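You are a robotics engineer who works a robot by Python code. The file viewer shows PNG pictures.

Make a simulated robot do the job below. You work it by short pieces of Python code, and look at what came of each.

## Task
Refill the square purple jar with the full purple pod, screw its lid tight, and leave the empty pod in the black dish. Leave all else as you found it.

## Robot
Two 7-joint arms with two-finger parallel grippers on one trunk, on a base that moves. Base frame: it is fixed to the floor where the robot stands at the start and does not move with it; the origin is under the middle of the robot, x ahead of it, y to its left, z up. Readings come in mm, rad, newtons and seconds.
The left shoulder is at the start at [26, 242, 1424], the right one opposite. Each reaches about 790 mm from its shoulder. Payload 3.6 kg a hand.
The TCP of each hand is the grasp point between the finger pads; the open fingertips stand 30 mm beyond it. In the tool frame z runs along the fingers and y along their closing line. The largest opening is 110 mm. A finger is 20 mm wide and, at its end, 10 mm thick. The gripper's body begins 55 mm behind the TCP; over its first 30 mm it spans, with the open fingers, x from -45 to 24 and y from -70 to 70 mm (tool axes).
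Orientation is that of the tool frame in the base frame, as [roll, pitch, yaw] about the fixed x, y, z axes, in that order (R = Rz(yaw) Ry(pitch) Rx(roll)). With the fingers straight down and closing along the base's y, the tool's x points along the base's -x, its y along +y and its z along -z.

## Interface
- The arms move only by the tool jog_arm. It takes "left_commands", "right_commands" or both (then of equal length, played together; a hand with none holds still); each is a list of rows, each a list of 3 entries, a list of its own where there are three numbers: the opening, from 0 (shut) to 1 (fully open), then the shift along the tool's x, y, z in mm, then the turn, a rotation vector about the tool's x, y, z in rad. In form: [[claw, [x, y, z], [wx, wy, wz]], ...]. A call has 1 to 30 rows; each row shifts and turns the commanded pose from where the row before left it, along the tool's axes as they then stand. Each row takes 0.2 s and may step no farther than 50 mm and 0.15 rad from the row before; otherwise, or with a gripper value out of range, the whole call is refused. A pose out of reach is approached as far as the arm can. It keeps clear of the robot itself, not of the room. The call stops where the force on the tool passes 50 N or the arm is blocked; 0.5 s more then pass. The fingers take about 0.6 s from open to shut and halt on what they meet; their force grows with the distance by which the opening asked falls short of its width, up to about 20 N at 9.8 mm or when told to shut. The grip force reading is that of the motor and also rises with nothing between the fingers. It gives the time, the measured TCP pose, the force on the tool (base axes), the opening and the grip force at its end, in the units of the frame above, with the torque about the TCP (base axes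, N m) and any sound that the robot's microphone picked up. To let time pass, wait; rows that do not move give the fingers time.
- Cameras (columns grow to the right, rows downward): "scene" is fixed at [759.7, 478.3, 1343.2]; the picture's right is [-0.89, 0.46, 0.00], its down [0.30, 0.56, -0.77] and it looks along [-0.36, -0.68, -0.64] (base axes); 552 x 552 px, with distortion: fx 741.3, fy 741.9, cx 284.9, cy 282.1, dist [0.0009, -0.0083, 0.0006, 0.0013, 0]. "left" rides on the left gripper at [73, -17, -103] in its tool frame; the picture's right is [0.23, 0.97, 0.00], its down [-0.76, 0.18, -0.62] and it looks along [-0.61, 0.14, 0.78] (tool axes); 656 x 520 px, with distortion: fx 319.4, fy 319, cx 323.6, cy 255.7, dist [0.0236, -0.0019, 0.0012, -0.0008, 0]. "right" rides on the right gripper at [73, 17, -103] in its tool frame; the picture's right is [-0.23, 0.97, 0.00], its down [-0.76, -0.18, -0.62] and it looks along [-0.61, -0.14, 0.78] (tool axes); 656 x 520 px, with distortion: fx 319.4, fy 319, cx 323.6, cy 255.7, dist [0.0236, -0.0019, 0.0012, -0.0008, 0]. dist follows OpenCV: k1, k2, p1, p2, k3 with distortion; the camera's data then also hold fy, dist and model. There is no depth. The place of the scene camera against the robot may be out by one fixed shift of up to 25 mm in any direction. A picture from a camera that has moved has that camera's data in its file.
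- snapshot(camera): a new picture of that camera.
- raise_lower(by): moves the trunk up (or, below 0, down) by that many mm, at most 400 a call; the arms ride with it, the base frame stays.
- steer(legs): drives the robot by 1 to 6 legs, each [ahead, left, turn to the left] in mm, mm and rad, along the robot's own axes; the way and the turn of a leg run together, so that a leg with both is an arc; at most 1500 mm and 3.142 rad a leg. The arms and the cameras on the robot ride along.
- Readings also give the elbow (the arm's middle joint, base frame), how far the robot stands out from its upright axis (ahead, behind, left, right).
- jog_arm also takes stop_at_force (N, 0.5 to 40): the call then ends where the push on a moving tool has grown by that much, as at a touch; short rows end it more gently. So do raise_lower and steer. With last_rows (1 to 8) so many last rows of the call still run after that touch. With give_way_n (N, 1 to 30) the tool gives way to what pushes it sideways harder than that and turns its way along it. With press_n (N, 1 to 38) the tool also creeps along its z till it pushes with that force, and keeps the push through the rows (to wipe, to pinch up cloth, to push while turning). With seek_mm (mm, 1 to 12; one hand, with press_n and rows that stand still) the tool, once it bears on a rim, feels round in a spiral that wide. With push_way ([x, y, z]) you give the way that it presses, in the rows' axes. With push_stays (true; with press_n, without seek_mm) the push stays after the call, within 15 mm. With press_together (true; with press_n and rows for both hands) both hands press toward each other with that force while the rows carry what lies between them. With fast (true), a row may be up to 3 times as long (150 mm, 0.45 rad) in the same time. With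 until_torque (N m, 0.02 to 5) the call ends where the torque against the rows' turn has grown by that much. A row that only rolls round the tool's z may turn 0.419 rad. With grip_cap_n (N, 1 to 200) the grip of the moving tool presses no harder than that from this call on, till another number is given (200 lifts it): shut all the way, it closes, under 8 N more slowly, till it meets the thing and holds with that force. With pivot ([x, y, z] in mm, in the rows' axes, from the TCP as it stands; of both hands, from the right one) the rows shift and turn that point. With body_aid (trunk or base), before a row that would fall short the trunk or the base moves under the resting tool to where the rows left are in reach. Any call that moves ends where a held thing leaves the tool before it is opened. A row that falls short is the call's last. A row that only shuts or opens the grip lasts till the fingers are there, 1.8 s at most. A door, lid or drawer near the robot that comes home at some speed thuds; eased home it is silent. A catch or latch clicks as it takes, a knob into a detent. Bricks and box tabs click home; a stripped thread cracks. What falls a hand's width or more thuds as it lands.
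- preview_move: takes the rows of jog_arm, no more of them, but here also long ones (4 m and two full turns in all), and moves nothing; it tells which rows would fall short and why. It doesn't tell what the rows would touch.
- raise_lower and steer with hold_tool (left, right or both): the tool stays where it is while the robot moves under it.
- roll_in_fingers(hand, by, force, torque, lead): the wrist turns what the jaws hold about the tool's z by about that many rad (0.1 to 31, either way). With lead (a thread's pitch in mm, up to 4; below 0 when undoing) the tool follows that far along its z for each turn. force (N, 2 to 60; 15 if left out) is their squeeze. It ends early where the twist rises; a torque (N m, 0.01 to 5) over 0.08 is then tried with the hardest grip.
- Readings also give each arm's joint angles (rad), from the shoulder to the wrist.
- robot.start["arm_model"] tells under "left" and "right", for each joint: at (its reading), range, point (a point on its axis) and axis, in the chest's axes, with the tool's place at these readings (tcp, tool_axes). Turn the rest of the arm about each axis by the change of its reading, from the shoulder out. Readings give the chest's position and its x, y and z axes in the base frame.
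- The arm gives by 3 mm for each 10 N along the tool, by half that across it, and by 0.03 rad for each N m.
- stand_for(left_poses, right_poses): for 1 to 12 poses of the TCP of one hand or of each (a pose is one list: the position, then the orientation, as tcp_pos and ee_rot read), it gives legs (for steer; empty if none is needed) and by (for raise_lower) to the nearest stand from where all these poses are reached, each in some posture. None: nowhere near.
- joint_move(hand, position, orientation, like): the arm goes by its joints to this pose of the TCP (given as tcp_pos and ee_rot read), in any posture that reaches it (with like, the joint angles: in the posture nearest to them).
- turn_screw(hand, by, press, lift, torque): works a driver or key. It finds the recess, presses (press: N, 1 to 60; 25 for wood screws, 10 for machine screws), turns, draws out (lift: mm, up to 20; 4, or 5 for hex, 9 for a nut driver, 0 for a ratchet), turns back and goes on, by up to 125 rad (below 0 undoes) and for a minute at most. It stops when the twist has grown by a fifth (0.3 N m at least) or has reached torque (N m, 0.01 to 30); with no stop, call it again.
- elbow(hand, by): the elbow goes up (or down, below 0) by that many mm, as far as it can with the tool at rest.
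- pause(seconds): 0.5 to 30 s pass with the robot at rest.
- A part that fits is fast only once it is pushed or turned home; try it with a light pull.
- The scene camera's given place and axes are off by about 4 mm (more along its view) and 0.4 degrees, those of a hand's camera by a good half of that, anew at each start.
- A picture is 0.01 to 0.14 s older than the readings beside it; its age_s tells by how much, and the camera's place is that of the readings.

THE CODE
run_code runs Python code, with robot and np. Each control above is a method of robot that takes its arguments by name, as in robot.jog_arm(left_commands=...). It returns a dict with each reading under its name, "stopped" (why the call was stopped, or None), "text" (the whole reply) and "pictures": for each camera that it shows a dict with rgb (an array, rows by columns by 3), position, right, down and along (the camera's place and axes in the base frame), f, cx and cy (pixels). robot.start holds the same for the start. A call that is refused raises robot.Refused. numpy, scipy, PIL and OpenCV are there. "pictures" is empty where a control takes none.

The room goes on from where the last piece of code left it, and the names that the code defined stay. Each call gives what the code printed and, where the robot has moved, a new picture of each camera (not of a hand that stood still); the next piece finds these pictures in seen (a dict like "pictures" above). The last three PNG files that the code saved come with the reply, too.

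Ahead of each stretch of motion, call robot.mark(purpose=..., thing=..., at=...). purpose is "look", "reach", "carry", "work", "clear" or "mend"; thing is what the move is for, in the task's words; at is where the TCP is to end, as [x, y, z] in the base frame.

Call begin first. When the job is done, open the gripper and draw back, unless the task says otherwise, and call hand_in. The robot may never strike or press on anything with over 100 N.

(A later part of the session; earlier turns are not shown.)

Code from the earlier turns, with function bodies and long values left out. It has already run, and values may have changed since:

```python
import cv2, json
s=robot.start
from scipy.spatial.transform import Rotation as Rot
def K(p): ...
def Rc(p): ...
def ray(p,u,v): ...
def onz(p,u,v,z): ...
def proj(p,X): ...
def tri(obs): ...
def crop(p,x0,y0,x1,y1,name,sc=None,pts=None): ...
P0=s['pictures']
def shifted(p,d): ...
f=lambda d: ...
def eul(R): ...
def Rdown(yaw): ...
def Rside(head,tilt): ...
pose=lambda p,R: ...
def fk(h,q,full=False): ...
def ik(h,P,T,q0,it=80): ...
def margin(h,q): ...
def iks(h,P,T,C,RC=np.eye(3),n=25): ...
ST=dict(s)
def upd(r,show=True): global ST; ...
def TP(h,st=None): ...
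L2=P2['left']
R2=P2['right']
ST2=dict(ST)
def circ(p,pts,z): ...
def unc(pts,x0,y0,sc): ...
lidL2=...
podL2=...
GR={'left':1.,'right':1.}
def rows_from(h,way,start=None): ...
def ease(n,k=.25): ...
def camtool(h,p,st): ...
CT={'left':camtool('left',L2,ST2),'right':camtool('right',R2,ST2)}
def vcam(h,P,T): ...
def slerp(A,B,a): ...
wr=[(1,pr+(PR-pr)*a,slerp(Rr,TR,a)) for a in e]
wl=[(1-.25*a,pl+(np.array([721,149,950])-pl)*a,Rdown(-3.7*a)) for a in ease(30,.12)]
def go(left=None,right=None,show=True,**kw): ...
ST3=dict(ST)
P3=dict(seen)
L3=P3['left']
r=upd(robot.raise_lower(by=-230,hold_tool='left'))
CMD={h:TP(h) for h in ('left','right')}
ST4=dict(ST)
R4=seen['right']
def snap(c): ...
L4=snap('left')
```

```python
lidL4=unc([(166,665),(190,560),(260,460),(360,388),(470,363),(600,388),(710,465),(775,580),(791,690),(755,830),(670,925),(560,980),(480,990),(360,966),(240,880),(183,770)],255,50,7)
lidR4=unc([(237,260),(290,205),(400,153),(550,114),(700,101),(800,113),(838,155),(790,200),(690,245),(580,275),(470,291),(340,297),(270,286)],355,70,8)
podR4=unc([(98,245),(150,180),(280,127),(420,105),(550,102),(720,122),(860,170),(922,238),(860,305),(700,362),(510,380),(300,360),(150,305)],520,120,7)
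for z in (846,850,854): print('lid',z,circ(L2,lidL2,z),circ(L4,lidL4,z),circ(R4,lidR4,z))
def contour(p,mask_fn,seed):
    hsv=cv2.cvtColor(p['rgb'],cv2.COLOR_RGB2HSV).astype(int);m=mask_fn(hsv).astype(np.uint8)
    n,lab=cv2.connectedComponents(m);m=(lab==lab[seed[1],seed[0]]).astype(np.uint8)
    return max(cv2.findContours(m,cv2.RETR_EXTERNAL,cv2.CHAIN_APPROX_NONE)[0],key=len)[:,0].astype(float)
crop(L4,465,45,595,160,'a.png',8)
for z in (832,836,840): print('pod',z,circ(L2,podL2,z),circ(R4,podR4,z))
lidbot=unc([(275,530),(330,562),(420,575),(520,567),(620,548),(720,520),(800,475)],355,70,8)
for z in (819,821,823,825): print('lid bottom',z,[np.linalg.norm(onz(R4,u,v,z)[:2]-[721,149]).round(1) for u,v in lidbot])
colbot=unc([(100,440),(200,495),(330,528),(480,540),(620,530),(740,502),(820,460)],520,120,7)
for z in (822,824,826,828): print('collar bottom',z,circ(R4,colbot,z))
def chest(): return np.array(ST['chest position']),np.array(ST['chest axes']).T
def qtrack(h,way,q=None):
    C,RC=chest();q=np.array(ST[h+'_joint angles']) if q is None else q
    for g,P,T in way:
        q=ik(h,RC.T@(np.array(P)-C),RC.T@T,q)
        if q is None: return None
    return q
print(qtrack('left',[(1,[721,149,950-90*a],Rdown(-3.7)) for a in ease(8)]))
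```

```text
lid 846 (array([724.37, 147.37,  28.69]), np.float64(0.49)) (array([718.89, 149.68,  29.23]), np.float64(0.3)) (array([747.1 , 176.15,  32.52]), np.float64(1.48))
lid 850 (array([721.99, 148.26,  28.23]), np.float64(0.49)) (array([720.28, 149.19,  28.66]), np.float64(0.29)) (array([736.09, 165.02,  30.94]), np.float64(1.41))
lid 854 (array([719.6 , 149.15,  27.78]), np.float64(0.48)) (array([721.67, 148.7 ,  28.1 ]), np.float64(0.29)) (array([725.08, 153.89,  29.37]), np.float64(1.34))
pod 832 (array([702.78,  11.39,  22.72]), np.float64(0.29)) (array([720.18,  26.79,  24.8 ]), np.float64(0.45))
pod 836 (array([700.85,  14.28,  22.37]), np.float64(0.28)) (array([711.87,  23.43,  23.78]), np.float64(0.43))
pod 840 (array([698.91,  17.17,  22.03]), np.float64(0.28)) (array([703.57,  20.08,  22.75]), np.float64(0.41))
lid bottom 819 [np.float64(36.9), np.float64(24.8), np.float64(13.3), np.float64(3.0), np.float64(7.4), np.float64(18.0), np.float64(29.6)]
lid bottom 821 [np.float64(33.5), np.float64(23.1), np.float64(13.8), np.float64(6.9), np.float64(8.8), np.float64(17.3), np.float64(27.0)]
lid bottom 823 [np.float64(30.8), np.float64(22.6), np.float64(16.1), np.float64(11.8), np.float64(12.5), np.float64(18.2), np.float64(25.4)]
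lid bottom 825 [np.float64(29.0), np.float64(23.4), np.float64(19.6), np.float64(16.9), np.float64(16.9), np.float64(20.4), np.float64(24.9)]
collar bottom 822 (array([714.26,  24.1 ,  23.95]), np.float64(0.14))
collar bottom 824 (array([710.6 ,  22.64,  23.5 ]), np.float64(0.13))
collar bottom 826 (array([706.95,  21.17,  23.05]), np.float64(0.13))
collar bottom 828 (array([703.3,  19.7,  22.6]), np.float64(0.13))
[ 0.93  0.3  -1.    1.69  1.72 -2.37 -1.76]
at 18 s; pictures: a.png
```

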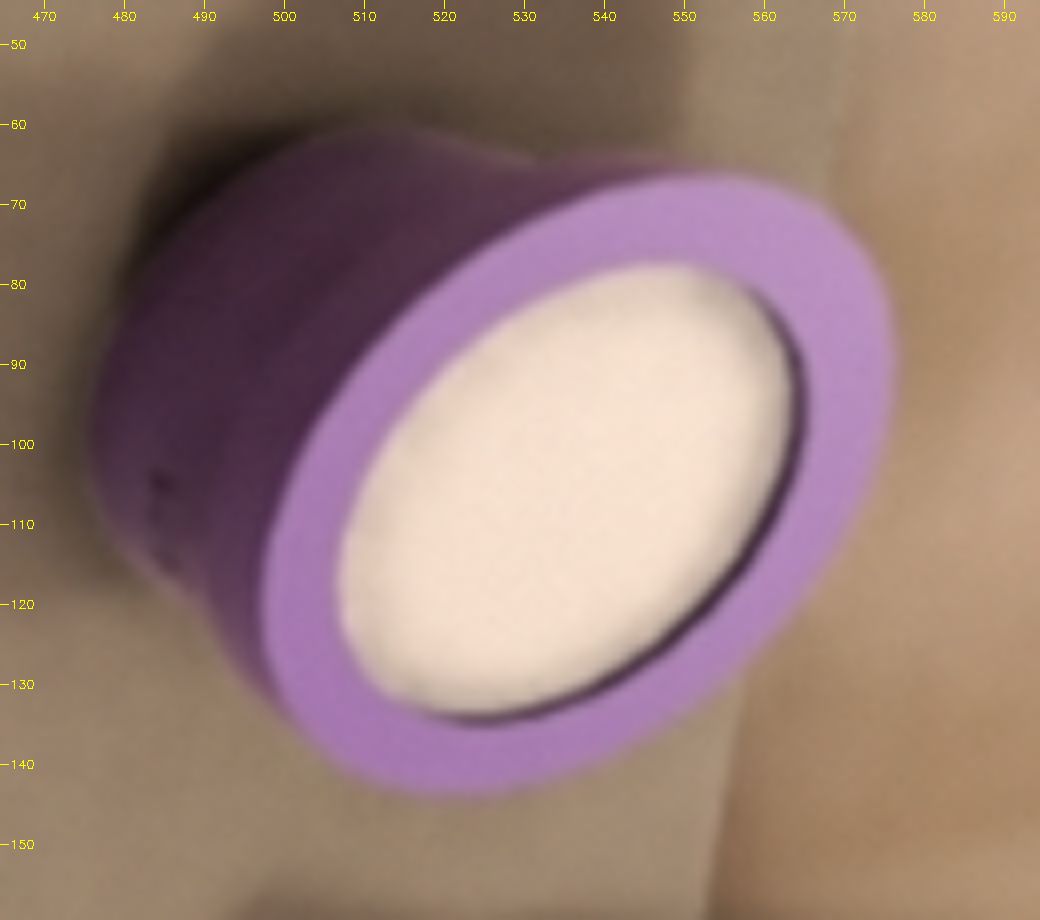

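```python
podL4=unc([(262,590),(300,440),(400,310),(540,213),(700,173),(820,210),(895,340),(860,510),(750,660),(600,765),(460,796),(320,745)],465,45,8)
for z in (832,836,840): print('pod',z,circ(L2,podL2,z),circ(L4,podL4,z))
JAR=np.array([721,148.8])
pl,Rl=CMD['left']
wl=[(.75-.05*a,np.r_[pl[:2]+(JAR-pl[:2])*min(1,2*a),pl[2]+(864-pl[2])*a],Rdown(-3.696-.904*a)) for a in ease(8)]
wt=[(.4,np.r_[JAR,864+2.5*a],Rdown(-4.6+5.4*a)) for a in np.linspace(0,1,19)[1:]]
pv=robot.preview_move(left_commands=rows_from('left',wl+wt))['text'];print(pv)
if pv.startswith('every row'):
    robot.mark(purpose='reach',thing='lid of the square purple jar',at=[721,148.8,864])
    r=go(left=wl)
```

```text
pod 832 (array([702.78,  11.39,  22.72]), np.float64(0.29)) (array([695.84,  13.95,  23.06]), np.float64(0.43))
pod 836 (array([700.85,  14.28,  22.37]), np.float64(0.28)) (array([697.55,  15.95,  22.65]), np.float64(0.42))
pod 840 (array([698.91,  17.17,  22.03]), np.float64(0.28)) (array([699.27,  17.94,  22.23]), np.float64(0.42))
every row is in reach
t 19.5 stopped: None
  left [721.3, 146.3, 863.3] [3.138, 0.001, -1.469] F [-0.8, 0.4, 0.0] M [-0.01, 0.02, 0.02] w 79.0 gf 0.0 q [0.888, 0.264, -0.93, 1.684, 1.731, -2.463, -2.648]
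  right [559.3, 41.6, 854.7] [1.043, -1.569, 3.109] F [-0.6, 0.0, -0.2] M [-0.02, 0.01, 0.01] w 109.9 gf 0.1 q [0.496, 0.827, -1.58, 2.049, -1.634, -0.635, -0.74]
  left joints allow a turn about the tool's z of [0.349, -5.76]
  >> ["left joints allow a turn about the tool's z of: [0.349, -5.76]"]
at 19 s; pictures: scene, left
```

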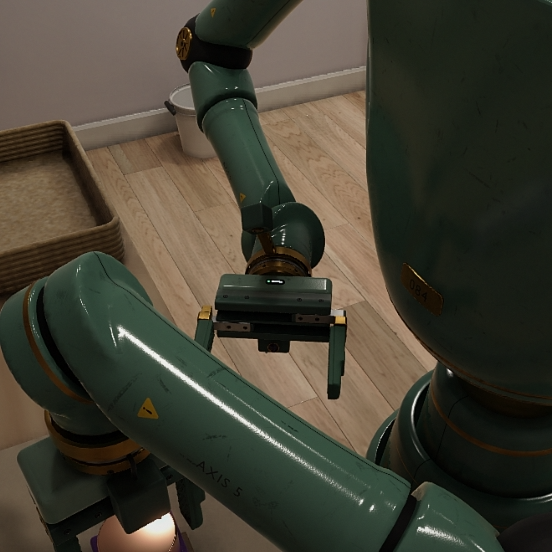

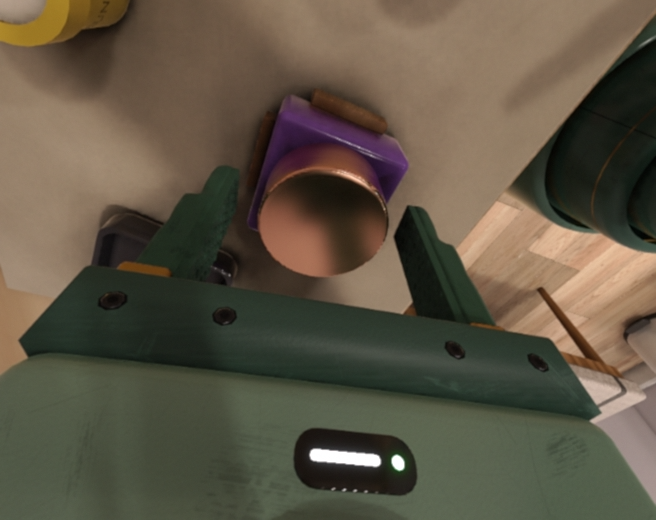

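```python
L5=seen['left'];R5=snap('right');ST5=dict(ST)
def tipsof(h,st=None):
    st=st or ST;t,R=TP(h,st);w=st[h+'_grip_width']/2
    return [t+R@[x,y,30] for y in (-w-10,-w,w,w+10) for x in (-10,10)]
crop(L5,195,130,445,290,'a.png',5,pts=proj(L5,tipsof('left')))
crop(R5,335,40,505,200,'b.png',7,pts=proj(R5,tipsof('left')))
print(L5['position'],TP('left')[0]+TP('left')[1]@CT['left'][0])
```

```text
[745.8  75.2 967.2] [747.21  74.86 964.6 ]
at 19 s; pictures: a.png, b.png
```

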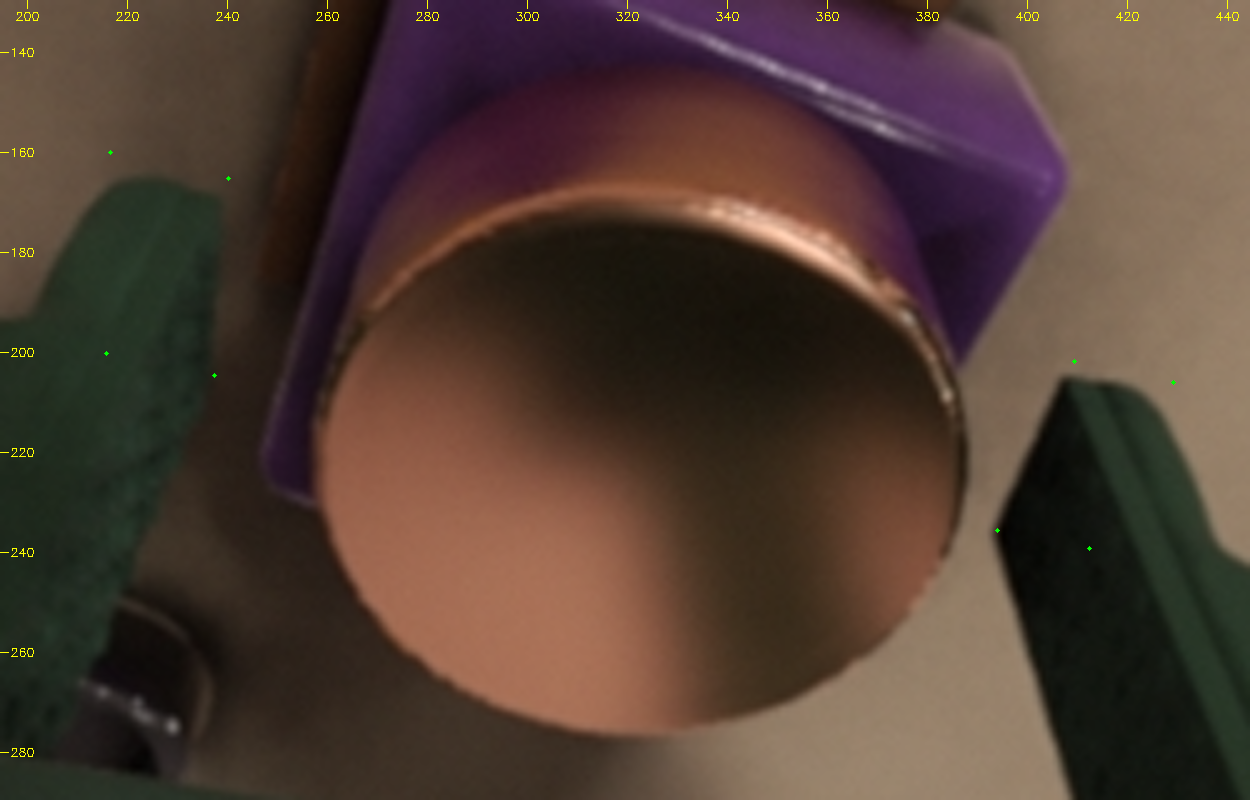

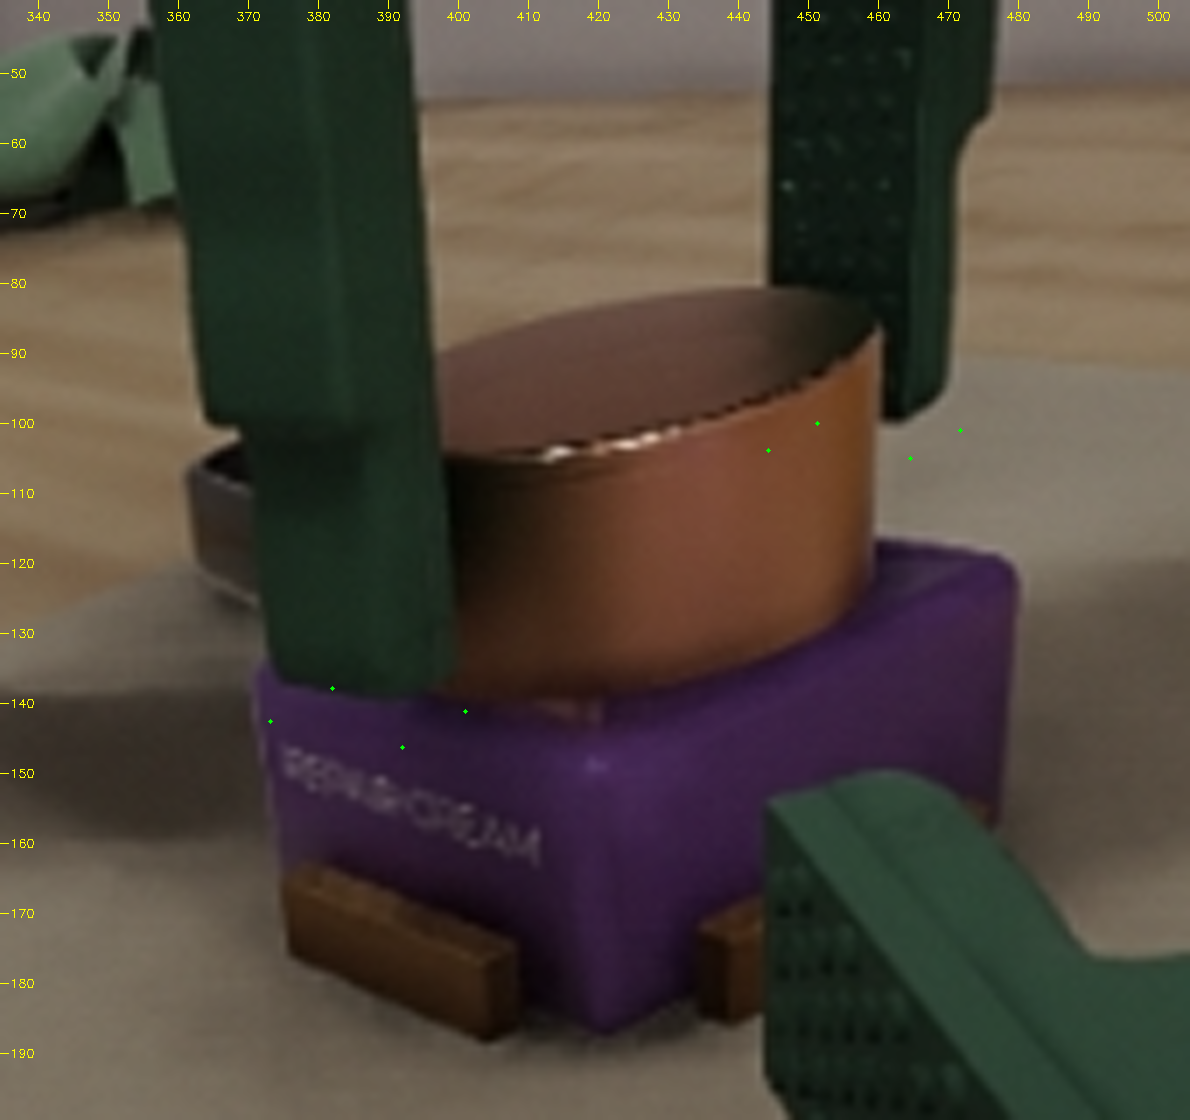

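```python
cs=[camtool('left',p,st) for p,st in ((P0['left'],s),(L2,ST2),(L3,ST3),(L4,ST4),(L5,ST5))]
for c,M in cs: print(c,Rot.from_matrix(M).as_rotvec()*57.3)
cr=[camtool('right',p,st) for p,st in ((P0['right'],s),(R2,ST2),(P3['right'],ST3),(R4,ST4),(R5,ST5))]
for c,M in cr: print(c,Rot.from_matrix(M).as_rotvec()*57.3)
CT['left']=(np.mean([c for c,M in cs],0),Rot.from_matrix([M for c,M in cs]).mean().as_matrix())
lidL5=unc([(314,450),(335,360),(400,278),(500,215),(620,186),(740,198),(840,245),(920,325),(968,450),(945,560),(870,655),(760,718),(640,738),(520,718),(410,655),(340,560)],195,130,5)
for z in (849,851,853): print(z,circ(L5,lidL5,z))
TC=vcam('left',[0,0,0],np.eye(3))
print('tips in tool frame',[onz(TC,u,v,30) for u,v in unc([(221,198),(1063,377),(994,535)],195,130,5)])
for z in (10,12,14): print('lid in tool',z,circ(TC,lidL5,z))
```

```text
[  72.41  -19.02 -101.62] [-32.45 -25.86  73.77]
[  73.61  -18.15 -101.44] [-32.61 -25.82  73.79]
[  73.49  -16.33 -102.9 ] [-32.46 -25.73  73.9 ]
[  74.59  -15.98 -102.55] [-32.6  -25.78  73.97]
[  73.12  -16.77 -104.03] [-32.5  -25.84  73.74]
[  72.82   19.82 -102.92] [-27.35 -34.58  98.68]
[  72.9    15.15 -102.79] [-27.4  -34.47  98.86]
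[  73.2    17.19 -102.63] [-27.42 -34.49  98.65]
[  73.68   16.32 -101.92] [-27.41 -34.48  98.78]
[  73.57   18.16 -103.01] [-27.39 -34.61  98.57]
849 (array([720.09, 150.23,  28.77]), np.float64(0.39))
851 (array([720.52, 148.96,  28.28]), np.float64(0.38))
853 (array([720.96, 147.69,  27.79]), np.float64(0.38))
tips in tool frame [array([  9.23, -40.18,  30.  ]), array([ 9.24, 38.04, 30.  ]), array([-9.35, 38.24, 30.  ])]
lid in tool 10 (array([ 0.14, -0.58, 27.33]), np.float64(0.35))
lid in tool 12 (array([-1.16, -0.28, 27.81]), np.float64(0.35))
lid in tool 14 (array([-2.46,  0.02, 28.3 ]), np.float64(0.36))
at 19 s; pictures: none, as the robot has not moved
```

```python
CT['left']=(np.array([73.,-17,-103]),CT['left'][1])
def est(p=None):
    p=p or snap('left');c,M=CT['left'];R=Rot.from_matrix(Rc(p)@M.T).as_matrix();return p['position']-R@c,R
def yawof(R): return np.arctan2(-R[1,0],-R[0,0])
p,R=est(L5);print(p,R[:,2]*1000,yawof(R)-2*np.pi)
CMD['left']=(p,R)
JAR=np.array([720.2,148.8])
robot.mark(purpose='reach',thing='lid of the square purple jar',at=[720.2,148.8,864])
r=go(left=[(.6,np.r_[JAR,863.5],Rdown(-4.61)),(0,np.r_[JAR,863.5],Rdown(-4.61)),(0,np.r_[JAR,863.5],Rdown(-4.61))])
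p,R=est();print(p,R[:,2]*1000,yawof(R)-2*np.pi)
```

```text
[721.1  146.18 864.35] [   -2.7      1.14 -1000.  ] -4.609326044162334
t 20.3 stopped: None
  left [720.6, 150.4, 863.9] [3.141, -0.006, -1.465] F [0.9, -2.6, 0.5] M [-0.06, 0.0, 0.0] w 56.5 gf 20.4 q [0.88, 0.274, -0.922, 1.696, 1.726, -2.454, -2.656]
  right [559.3, 41.4, 854.6] [0.976, -1.566, -3.106] F [-0.8, 0.7, 0.2] M [0.03, 0.01, 0.02] w 109.9 gf 0.0 q [0.497, 0.827, -1.58, 2.049, -1.635, -0.637, -0.74]
  left_mean force [0.81, -3.12, 2.0]
  right_mean force [0.32, 0.12, 0.3]
  left joints allow a turn about the tool's z of [0.349, -5.76]
  >> ['left_mean force: [0.81, -3.12, 2.0]', 'right_mean force: [0.32, 0.12, 0.3]', "left joints allow a turn about the tool's z of: [0.349, -5.76]"]
[721.25 148.56 863.66] [   0.11   -7.66 -999.97] -4.604538526449262
at 20 s; pictures: scene, right, left
```

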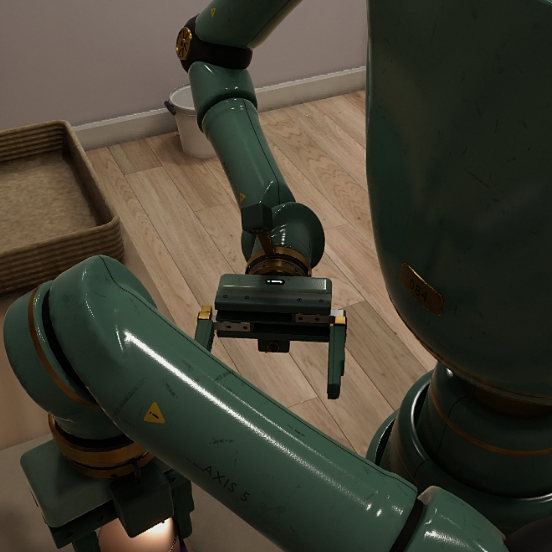

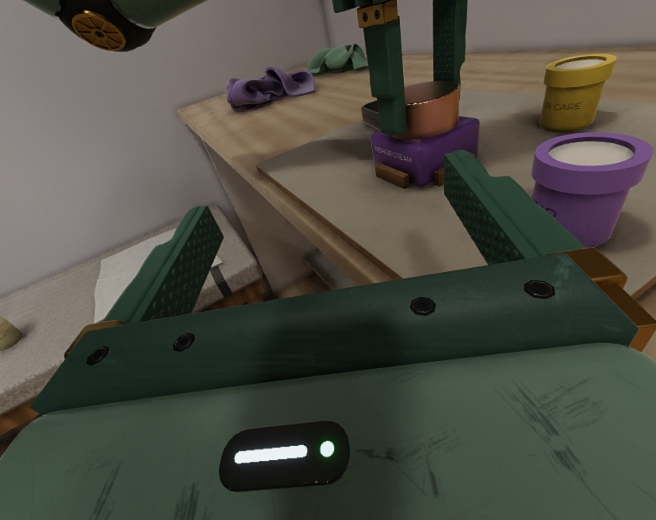

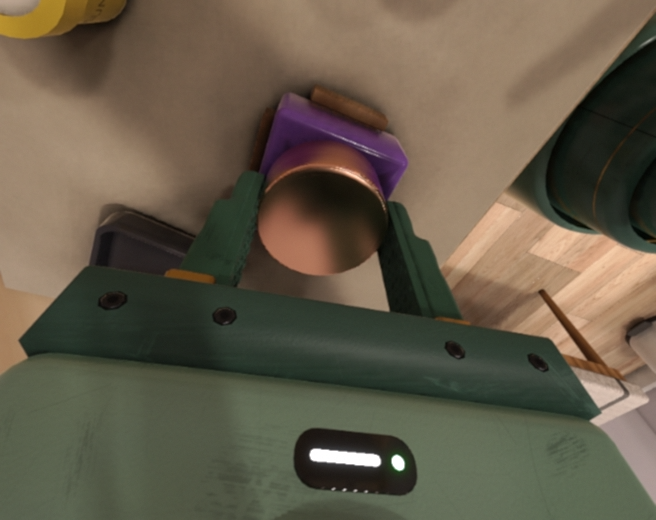

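```python
L6=seen['left'];R6=seen['right']
robot.mark(purpose='work',thing='lid of the square purple jar',at=[720.2,148.6,866.5])
r=go(left=[(0,np.r_[JAR+[0,-.4*a],863.5+.9*a],Rdown(-4.61+1.3*a)) for a in ease(10,.15)])
p,R=est();print(p,R[:,2]*1000,yawof(R)-2*np.pi)
R7=snap('right')
crop(np.hstack([R6['rgb'][50:200,345:505],R7['rgb'][50:200,345:505]]),0,0,320,150,'a.png',4)
```

```text
t 22.7 stopped: None
  left [720.2, 150.1, 864.4] [3.14, -0.004, -0.16] F [2.2, -2.5, 0.9] M [-0.01, 0.01, -0.04] w 56.5 gf 20.5 q [0.956, 0.323, -1.03, 1.703, 1.73, -2.332, -1.365]
  right [559.4, 41.5, 854.6] [0.978, -1.568, -3.108] F [0.6, 0.1, 0.1] M [-0.04, -0.02, -0.01] w 109.9 gf 0.1 q [0.496, 0.827, -1.58, 2.051, -1.634, -0.635, -0.742]
  left joints allow a turn about the tool's z of [1.745, -4.363]
  >> ["left joints allow a turn about the tool's z of: [1.745, -4.363]"]
[720.51 150.23 864.28] [   4.58   -3.72 -999.98] -3.298516336581843
at 23 s; pictures: scene, left, a.png
```

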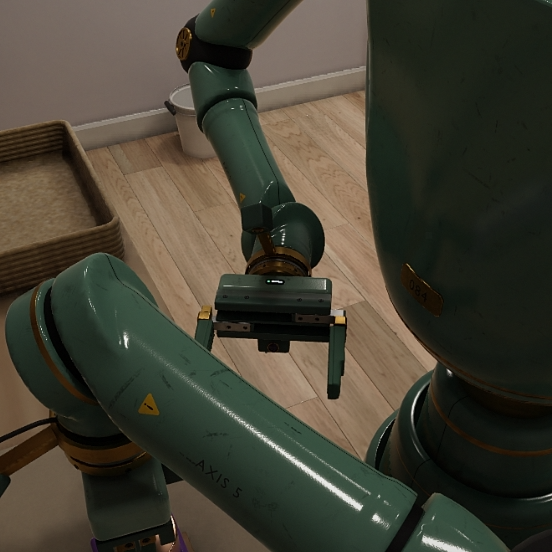

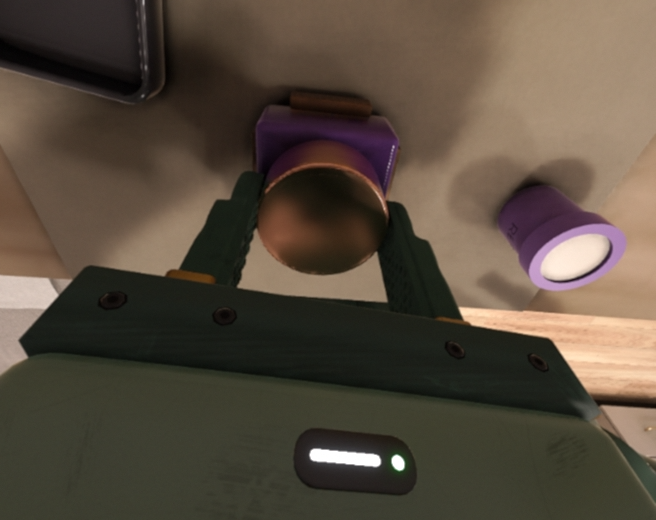

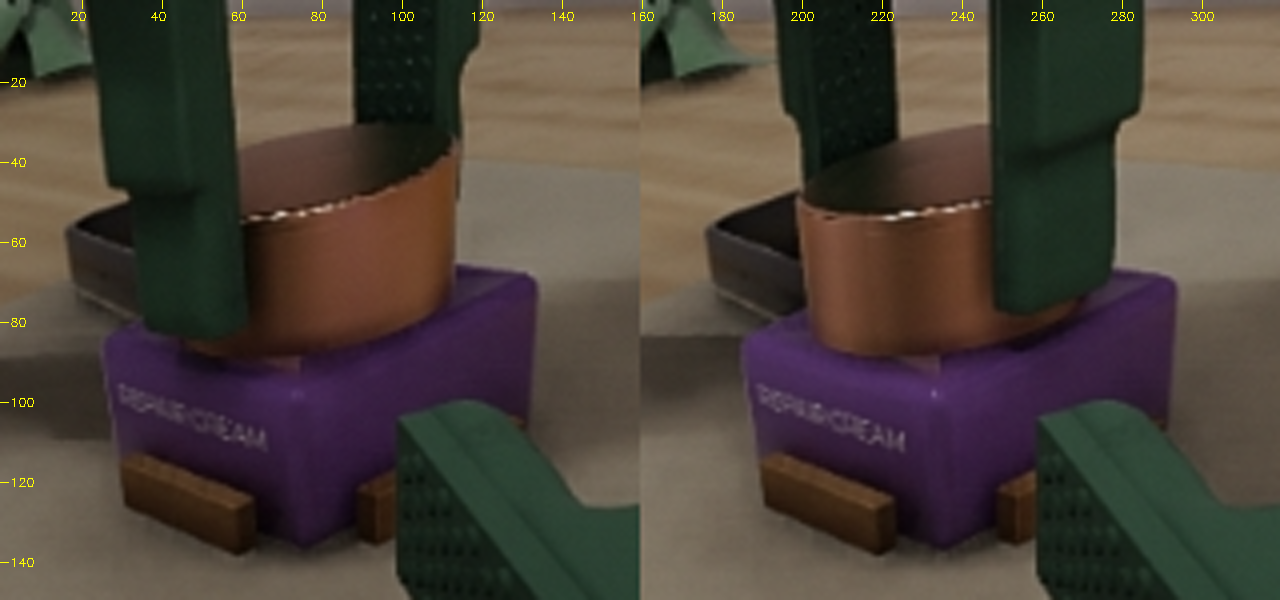

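```python
p0=CMD['left'][0].copy()
w=[(0,p0+[.3*a,-.4*a,2.5*a],Rdown(-3.31+4.1*a)) for a in np.linspace(0,1,29)[1:]]
pv=robot.preview_move(left_commands=rows_from('left',w))['text'];print(pv)
if pv.startswith('every row'):
    r=go(left=w+[w[-1]]*2)
    p,R=est();print(p,R[:,2]*1000,yawof(R))
    R8=snap('right')
    crop(np.hstack([R6['rgb'][50:200,345:505],R8['rgb'][50:200,345:505]]),0,0,320,150,'a.png',4)
```

```text
every row is in reach
t 28.7 stopped: None
  left [720.3, 150.1, 865.8] [-3.136, -0.003, -2.341] F [0.6, -3.2, -0.6] M [-0.17, -0.02, -0.03] w 56.5 gf 20.0 q [1.168, 0.408, -1.302, 1.709, 1.761, -2.035, 2.684]
  right [559.4, 41.3, 854.6] [0.978, -1.568, -3.108] F [-0.3, 0.0, 0.0] M [0.03, 0.0, 0.0] w 109.9 gf 0.1 q [0.496, 0.827, -1.578, 2.053, -1.632, -0.635, -0.744]
  left_mean force [0.96, -3.59, -1.21]
  right_mean force [0.02, 0.0, -0.24]
  left joints allow a turn about the tool's z of [5.76, -0.349]
  >> ['left_mean force: [0.96, -3.59, -1.21]', 'right_mean force: [0.02, 0.0, -0.24]', "left joints allow a turn about the tool's z of: [5.76, -0.349]"]
[720.25 149.33 864.97] [   3.17   -5.46 -999.98] 0.802219232738233
at 29 s; pictures: scene, left, a.png
```

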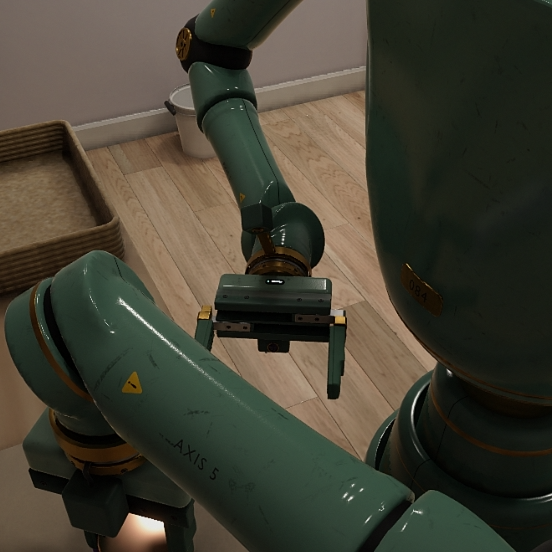

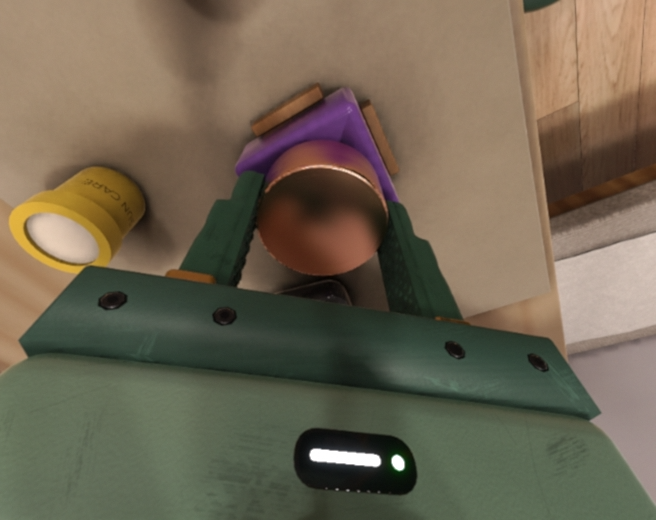

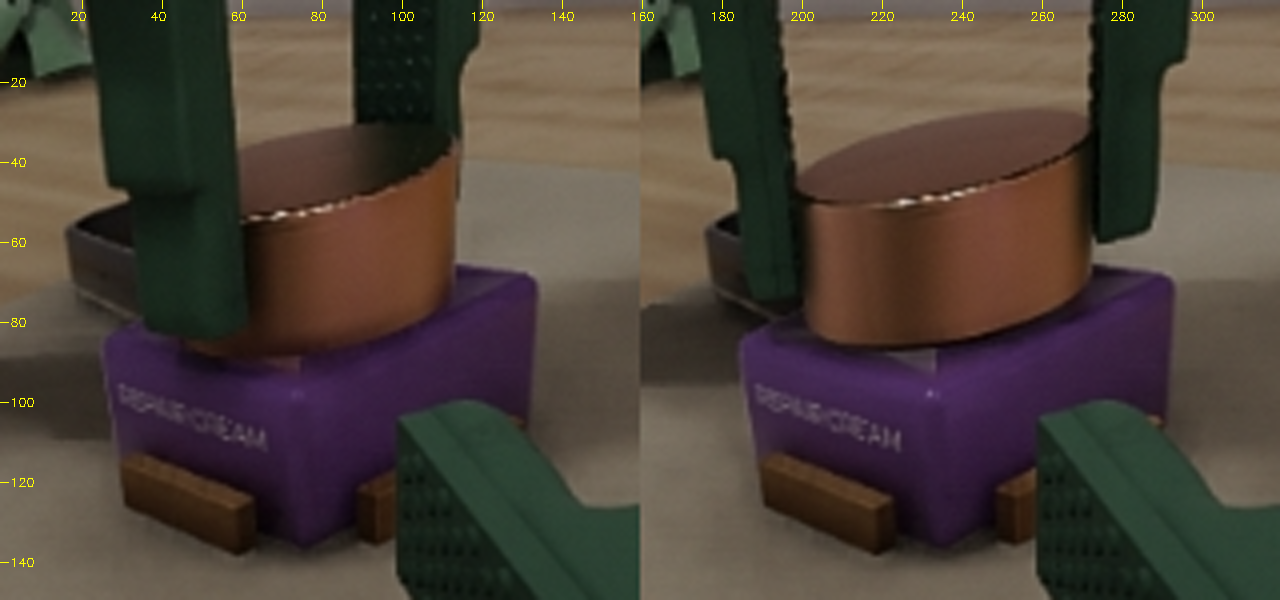

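```python
p0=CMD['left'][0].copy();T=CMD['left'][1]
w=[(0,p0+[0,-.7*a,4*a],T) for a in (.3,.7,1,1,1,1)]
r=go(left=w)
p,R=est();print(p,R[:,2]*1000,yawof(R))
R9=snap('right')
crop(np.hstack([R8['rgb'][50:200,345:505],R9['rgb'][50:200,345:505]]),0,0,320,150,'a.png',4)
```

```text
t 30.0 stopped: None
  left [719.9, 150.1, 867.8] [-3.138, 0.0, -2.344] F [0.0, -1.0, -4.4] M [-0.09, -0.02, 0.04] w 56.5 gf 20.2 q [1.175, 0.407, -1.306, 1.709, 1.772, -2.044, 2.69]
  right [559.4, 41.7, 854.6] [1.063, -1.567, 3.091] F [-0.9, -0.4, 0.7] M [0.02, 0.02, -0.02] w 109.9 gf 0.1 q [0.496, 0.829, -1.578, 2.053, -1.632, -0.635, -0.744]
  left_mean force [-0.26, -0.91, -4.4]
  right_mean force [-0.19, 0.21, 0.2]
  left joints allow a turn about the tool's z of [5.934, -0.349]
  >> ['left_mean force: [-0.26, -0.91, -4.4]', 'right_mean force: [-0.19, 0.21, 0.2]', "left joints allow a turn about the tool's z of: [5.934, -0.349]"]
[720.28 149.25 867.9 ] [   3.03   -1.89 -999.99] 0.7983820104298959
at 30 s; pictures: scene, right, a.png
```

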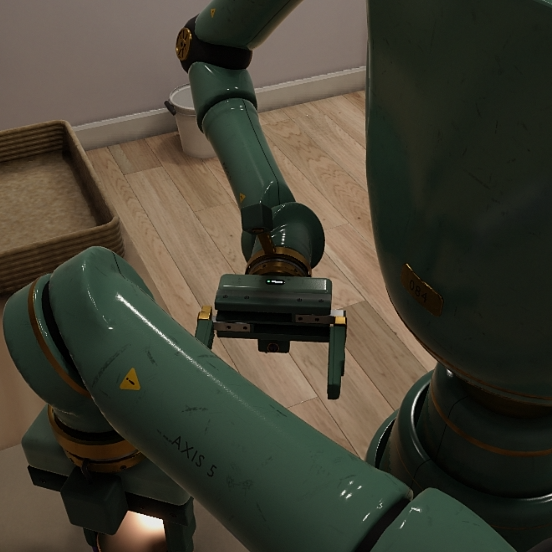

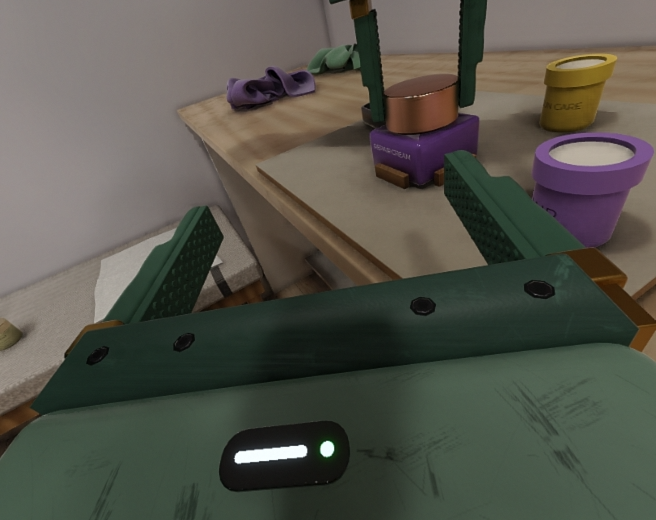

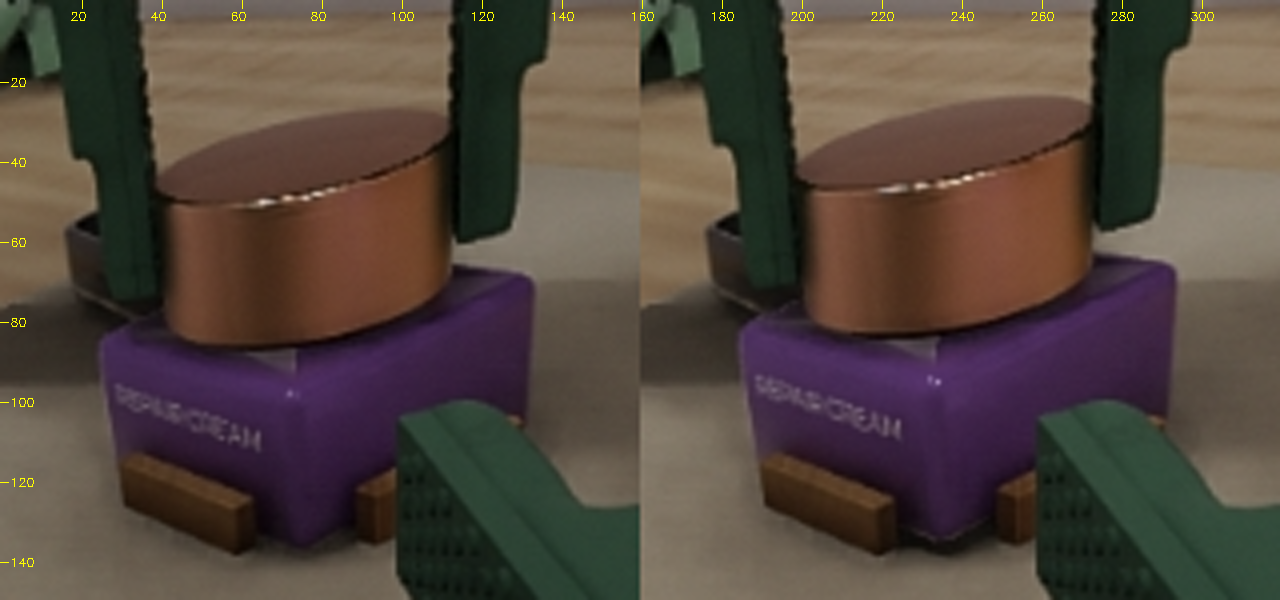

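```python
p1=CMD['left'][0]+[0,0,-4.2]
w=[(0,p1+[0,0,2],T),(0,p1,T),(.63,p1,T)]+[(.63,p1,Rdown(.79-4.2*a)) for a in ease(13,.15)]+[(0,p1,Rdown(.79-4.2))]*3
rw=rows_from('left',w)
_rf=rows_from
def rows_from(h,way,start=None):
    return [[g,[round(a,4)+0. for a in d],[round(a,6)+0. for a in t]] for g,d,t in _rf(h,way,start)]
print([x[2][2] for x in rows_from('left',w)])
robot.mark(purpose='work',thing='lid of the square purple jar',at=[720.3,149,867.5])
r=go(left=w)
p,R=est();print(p,R[:,2]*1000,yawof(R))
```

```text
[0.0, 0.0, 0.0, 0.177054, 0.349626, 0.349626, 0.349626, 0.349626, 0.349626, 0.349626, 0.349626, 0.349626, 0.349626, 0.349626, 0.349626, 0.177054, 0.0, 0.0, 0.0]
t 35.1 stopped: None
  left [721.2, 150.7, 864.7] [3.138, -0.004, -0.267] F [1.3, -0.8, 0.2] M [-0.06, -0.04, 0.01] w 56.8 gf 19.8 q [0.944, 0.314, -1.011, 1.702, 1.735, -2.356, -1.468]
  right [559.5, 41.5, 854.6] [0.999, -1.569, -3.128] F [-0.1, 0.3, -0.6] M [0.0, 0.01, 0.01] w 109.9 gf 0.0 q [0.497, 0.827, -1.58, 2.049, -1.635, -0.637, -0.738]
  left_mean force [1.1, -1.45, 0.2]
  right_mean force [-0.13, -0.35, -0.32]
  left joints allow a turn about the tool's z of [1.571, -4.538]
  >> ['left_mean force: [1.1, -1.45, 0.2]', 'right_mean force: [-0.13, -0.35, -0.32]', "left joints allow a turn about the tool's z of: [1.571, -4.538]"]
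[721.41 149.03 864.11] [   1.08   -4.23 -999.99] 2.8772581439464515
at 35 s; pictures: scene, right, left
```

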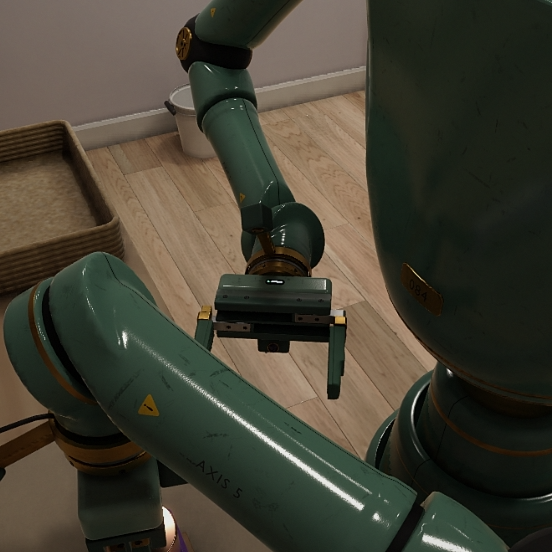

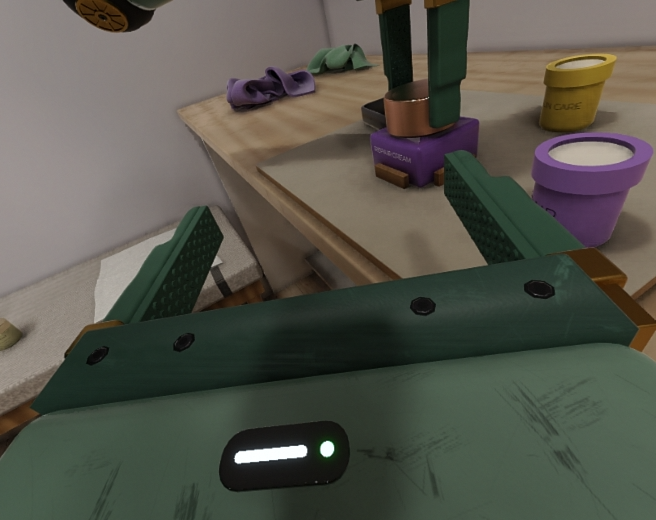

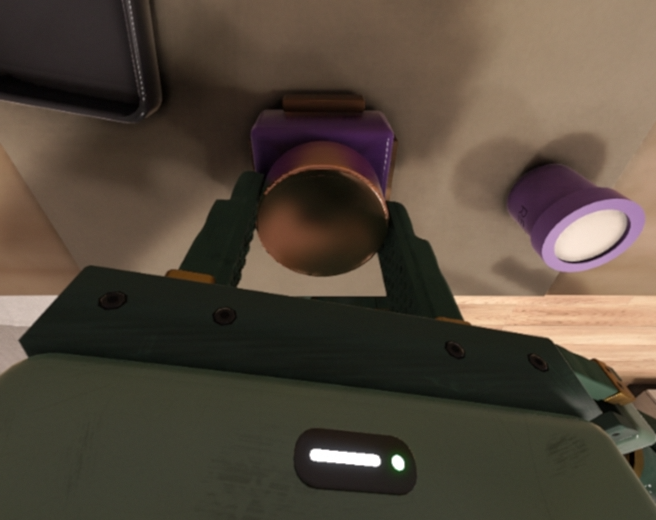

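```python
p0=CMD['left'][0].copy()
w=[(0,p0+[0,0,2.4*a],Rdown(-3.41+4.1*a)) for a in np.linspace(0,1,29)[1:]]
r=go(left=w,show=False);print(r['left_wrist_force'],r['left_moment'],r['stopped'])
if not r['stopped']:
    p0,T=CMD['left']
    r=go(left=[(0,p0+[0,0,4*a],T) for a in (.4,1,1,1,1)])
p,R=est();print(p,R[:,2]*1000,yawof(R))
R10=snap('right')
crop(np.hstack([R8['rgb'][50:200,345:505],R10['rgb'][50:200,345:505]]),0,0,320,150,'a.png',4)
```

```text
>> ["left joints allow a turn about the tool's z of: [5.76, -0.349]"]
[0.3, -1.7, -3.1] [-0.07, -0.02, 0.05] None
t 42.3 stopped: None
  left [720.9, 150.2, 872.2] [-3.138, -0.001, -2.445] F [-0.4, 0.2, -2.2] M [0.06, 0.02, 0.0] w 56.8 gf 20.3 q [1.196, 0.41, -1.325, 1.712, 1.782, -2.028, 2.59]
  right [559.4, 41.7, 854.6] [1.065, -1.568, 3.087] F [-0.3, -0.8, 0.2] M [-0.01, 0.0, -0.01] w 109.9 gf 0.1 q [0.496, 0.827, -1.578, 2.051, -1.634, -0.635, -0.742]
  left_mean force [-0.25, -0.31, -3.33]
  right_mean force [-0.12, -0.44, -0.05]
  left joints allow a turn about the tool's z of [5.76, -0.349]
  >> ['left_mean force: [-0.25, -0.31, -3.33]', 'right_mean force: [-0.12, -0.44, -0.05]', "left joints allow a turn about the tool's z of: [5.76, -0.349]"]
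[721.07 148.53 872.02] [   2.47   -4.82 -999.99] 0.6977862804403541
at 42 s; pictures: scene, right, left, a.png
```

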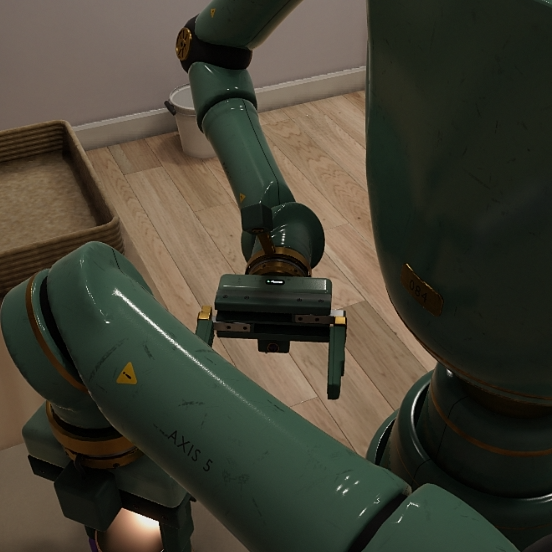

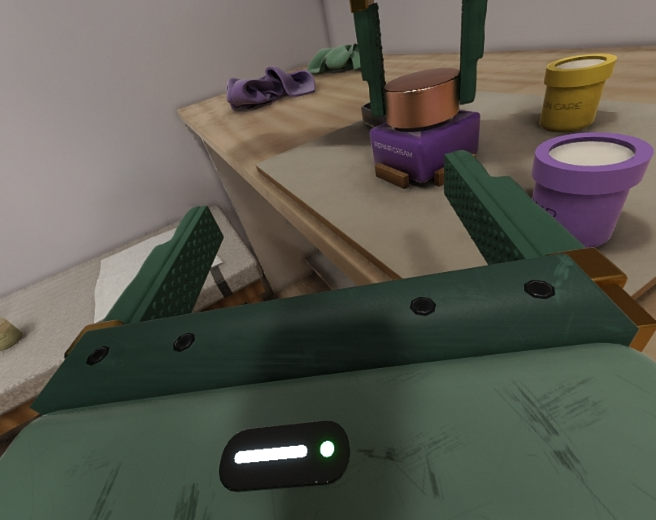

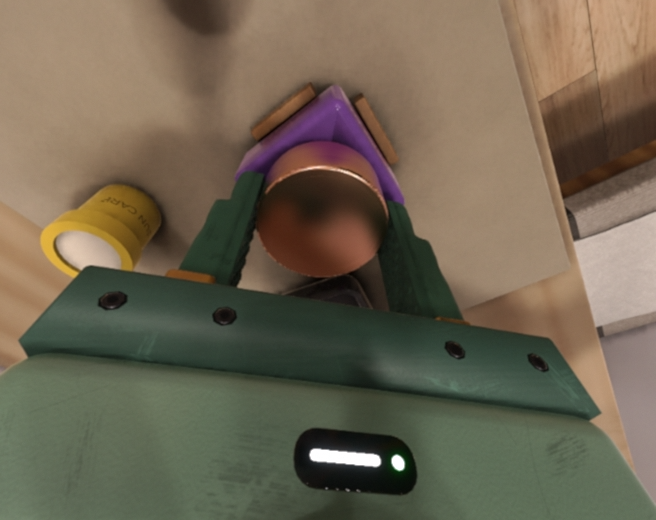

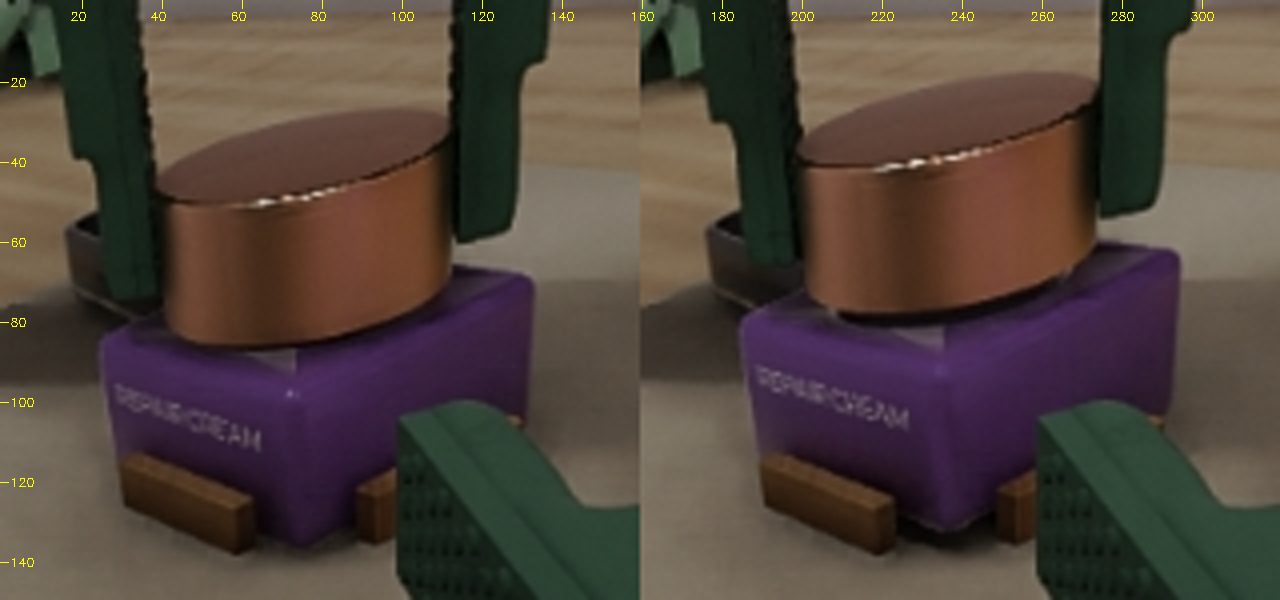

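```python
p0,T=CMD['left'];p1=p0+[0,0,-5.]
w=[(0,p1+[0,0,2],T),(0,p1,T),(.63,p1,T)]+[(.63,p1,Rdown(.69-5.2*a)) for a in ease(14,.12)]+[(0,p1,Rdown(.69-5.2))]*2
r=go(left=w)
yaw=.69-5.2;zz=p1[2]
for i in range(4):
    dz=.6+(1.3 if i==0 else 0)
    w=[(0,np.r_[p1[:2],zz+dz*a],Rdown(yaw+1.32*a)) for a in np.linspace(0,1,10)[1:]]
    r=go(left=w,show=False);yaw+=1.32;zz+=dz
    print(i,yaw,r['left_tcp_pos'],r['left_wrist_force'],r['left_moment'],r['stopped'])
    if r['stopped'] or r['left_wrist_force'][2]>-1.5: break
p,R=est();print(p,R[:,2]*1000,yawof(R))
R11=snap('right')
crop(np.hstack([R8['rgb'][50:200,345:505],R11['rgb'][50:200,345:505]]),0,0,320,150,'a.png',4)
```

```text
t 47.7 stopped: None
  left [721.9, 150.4, 868.3] [3.14, -0.003, -1.361] F [0.7, -0.1, -0.1] M [-0.02, -0.02, -0.03] w 56.4 gf 20.2 q [0.878, 0.262, -0.904, 1.7, 1.754, -2.506, -2.517]
  right [559.5, 41.7, 854.6] [1.043, -1.568, 3.109] F [-0.1, 0.1, 0.3] M [-0.01, -0.02, -0.01] w 109.9 gf 0.1 q [0.496, 0.827, -1.58, 2.051, -1.634, -0.635, -0.742]
  left_mean force [-0.58, 0.0, 0.22]
  right_mean force [-0.02, 0.06, -0.19]
  left joints allow a turn about the tool's z of [0.524, -5.585]
  >> ['left_mean force: [-0.58, 0.0, 0.22]', 'right_mean force: [-0.02, 0.06, -0.19]', "left joints allow a turn about the tool's z of: [0.524, -5.585]"]
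  >> ["left joints allow a turn about the tool's z of: [1.92, -4.363]"]
0 -3.1899999999999995 [720.6, 149.3, 868.5] [0.9, -0.9, -3.7] [-0.05, -0.07, 0.0] None
  >> ["left joints allow a turn about the tool's z of: [3.142, -2.967]"]
1 -1.8699999999999994 [720.9, 149.0, 868.9] [-1.1, 0.0, -4.7] [0.01, 0.02, -0.03] None
  >> ["left joints allow a turn about the tool's z of: [4.538, -1.745]"]
2 -0.5499999999999994 [720.2, 150.7, 870.9] [-0.3, -0.6, -0.4] [0.0, -0.02, 0.0] None
[720.96 147.72 872.33] [    1.6     -0.54 -1000.  ] -0.5381924997799122
at 54 s; pictures: scene, left, a.png
```

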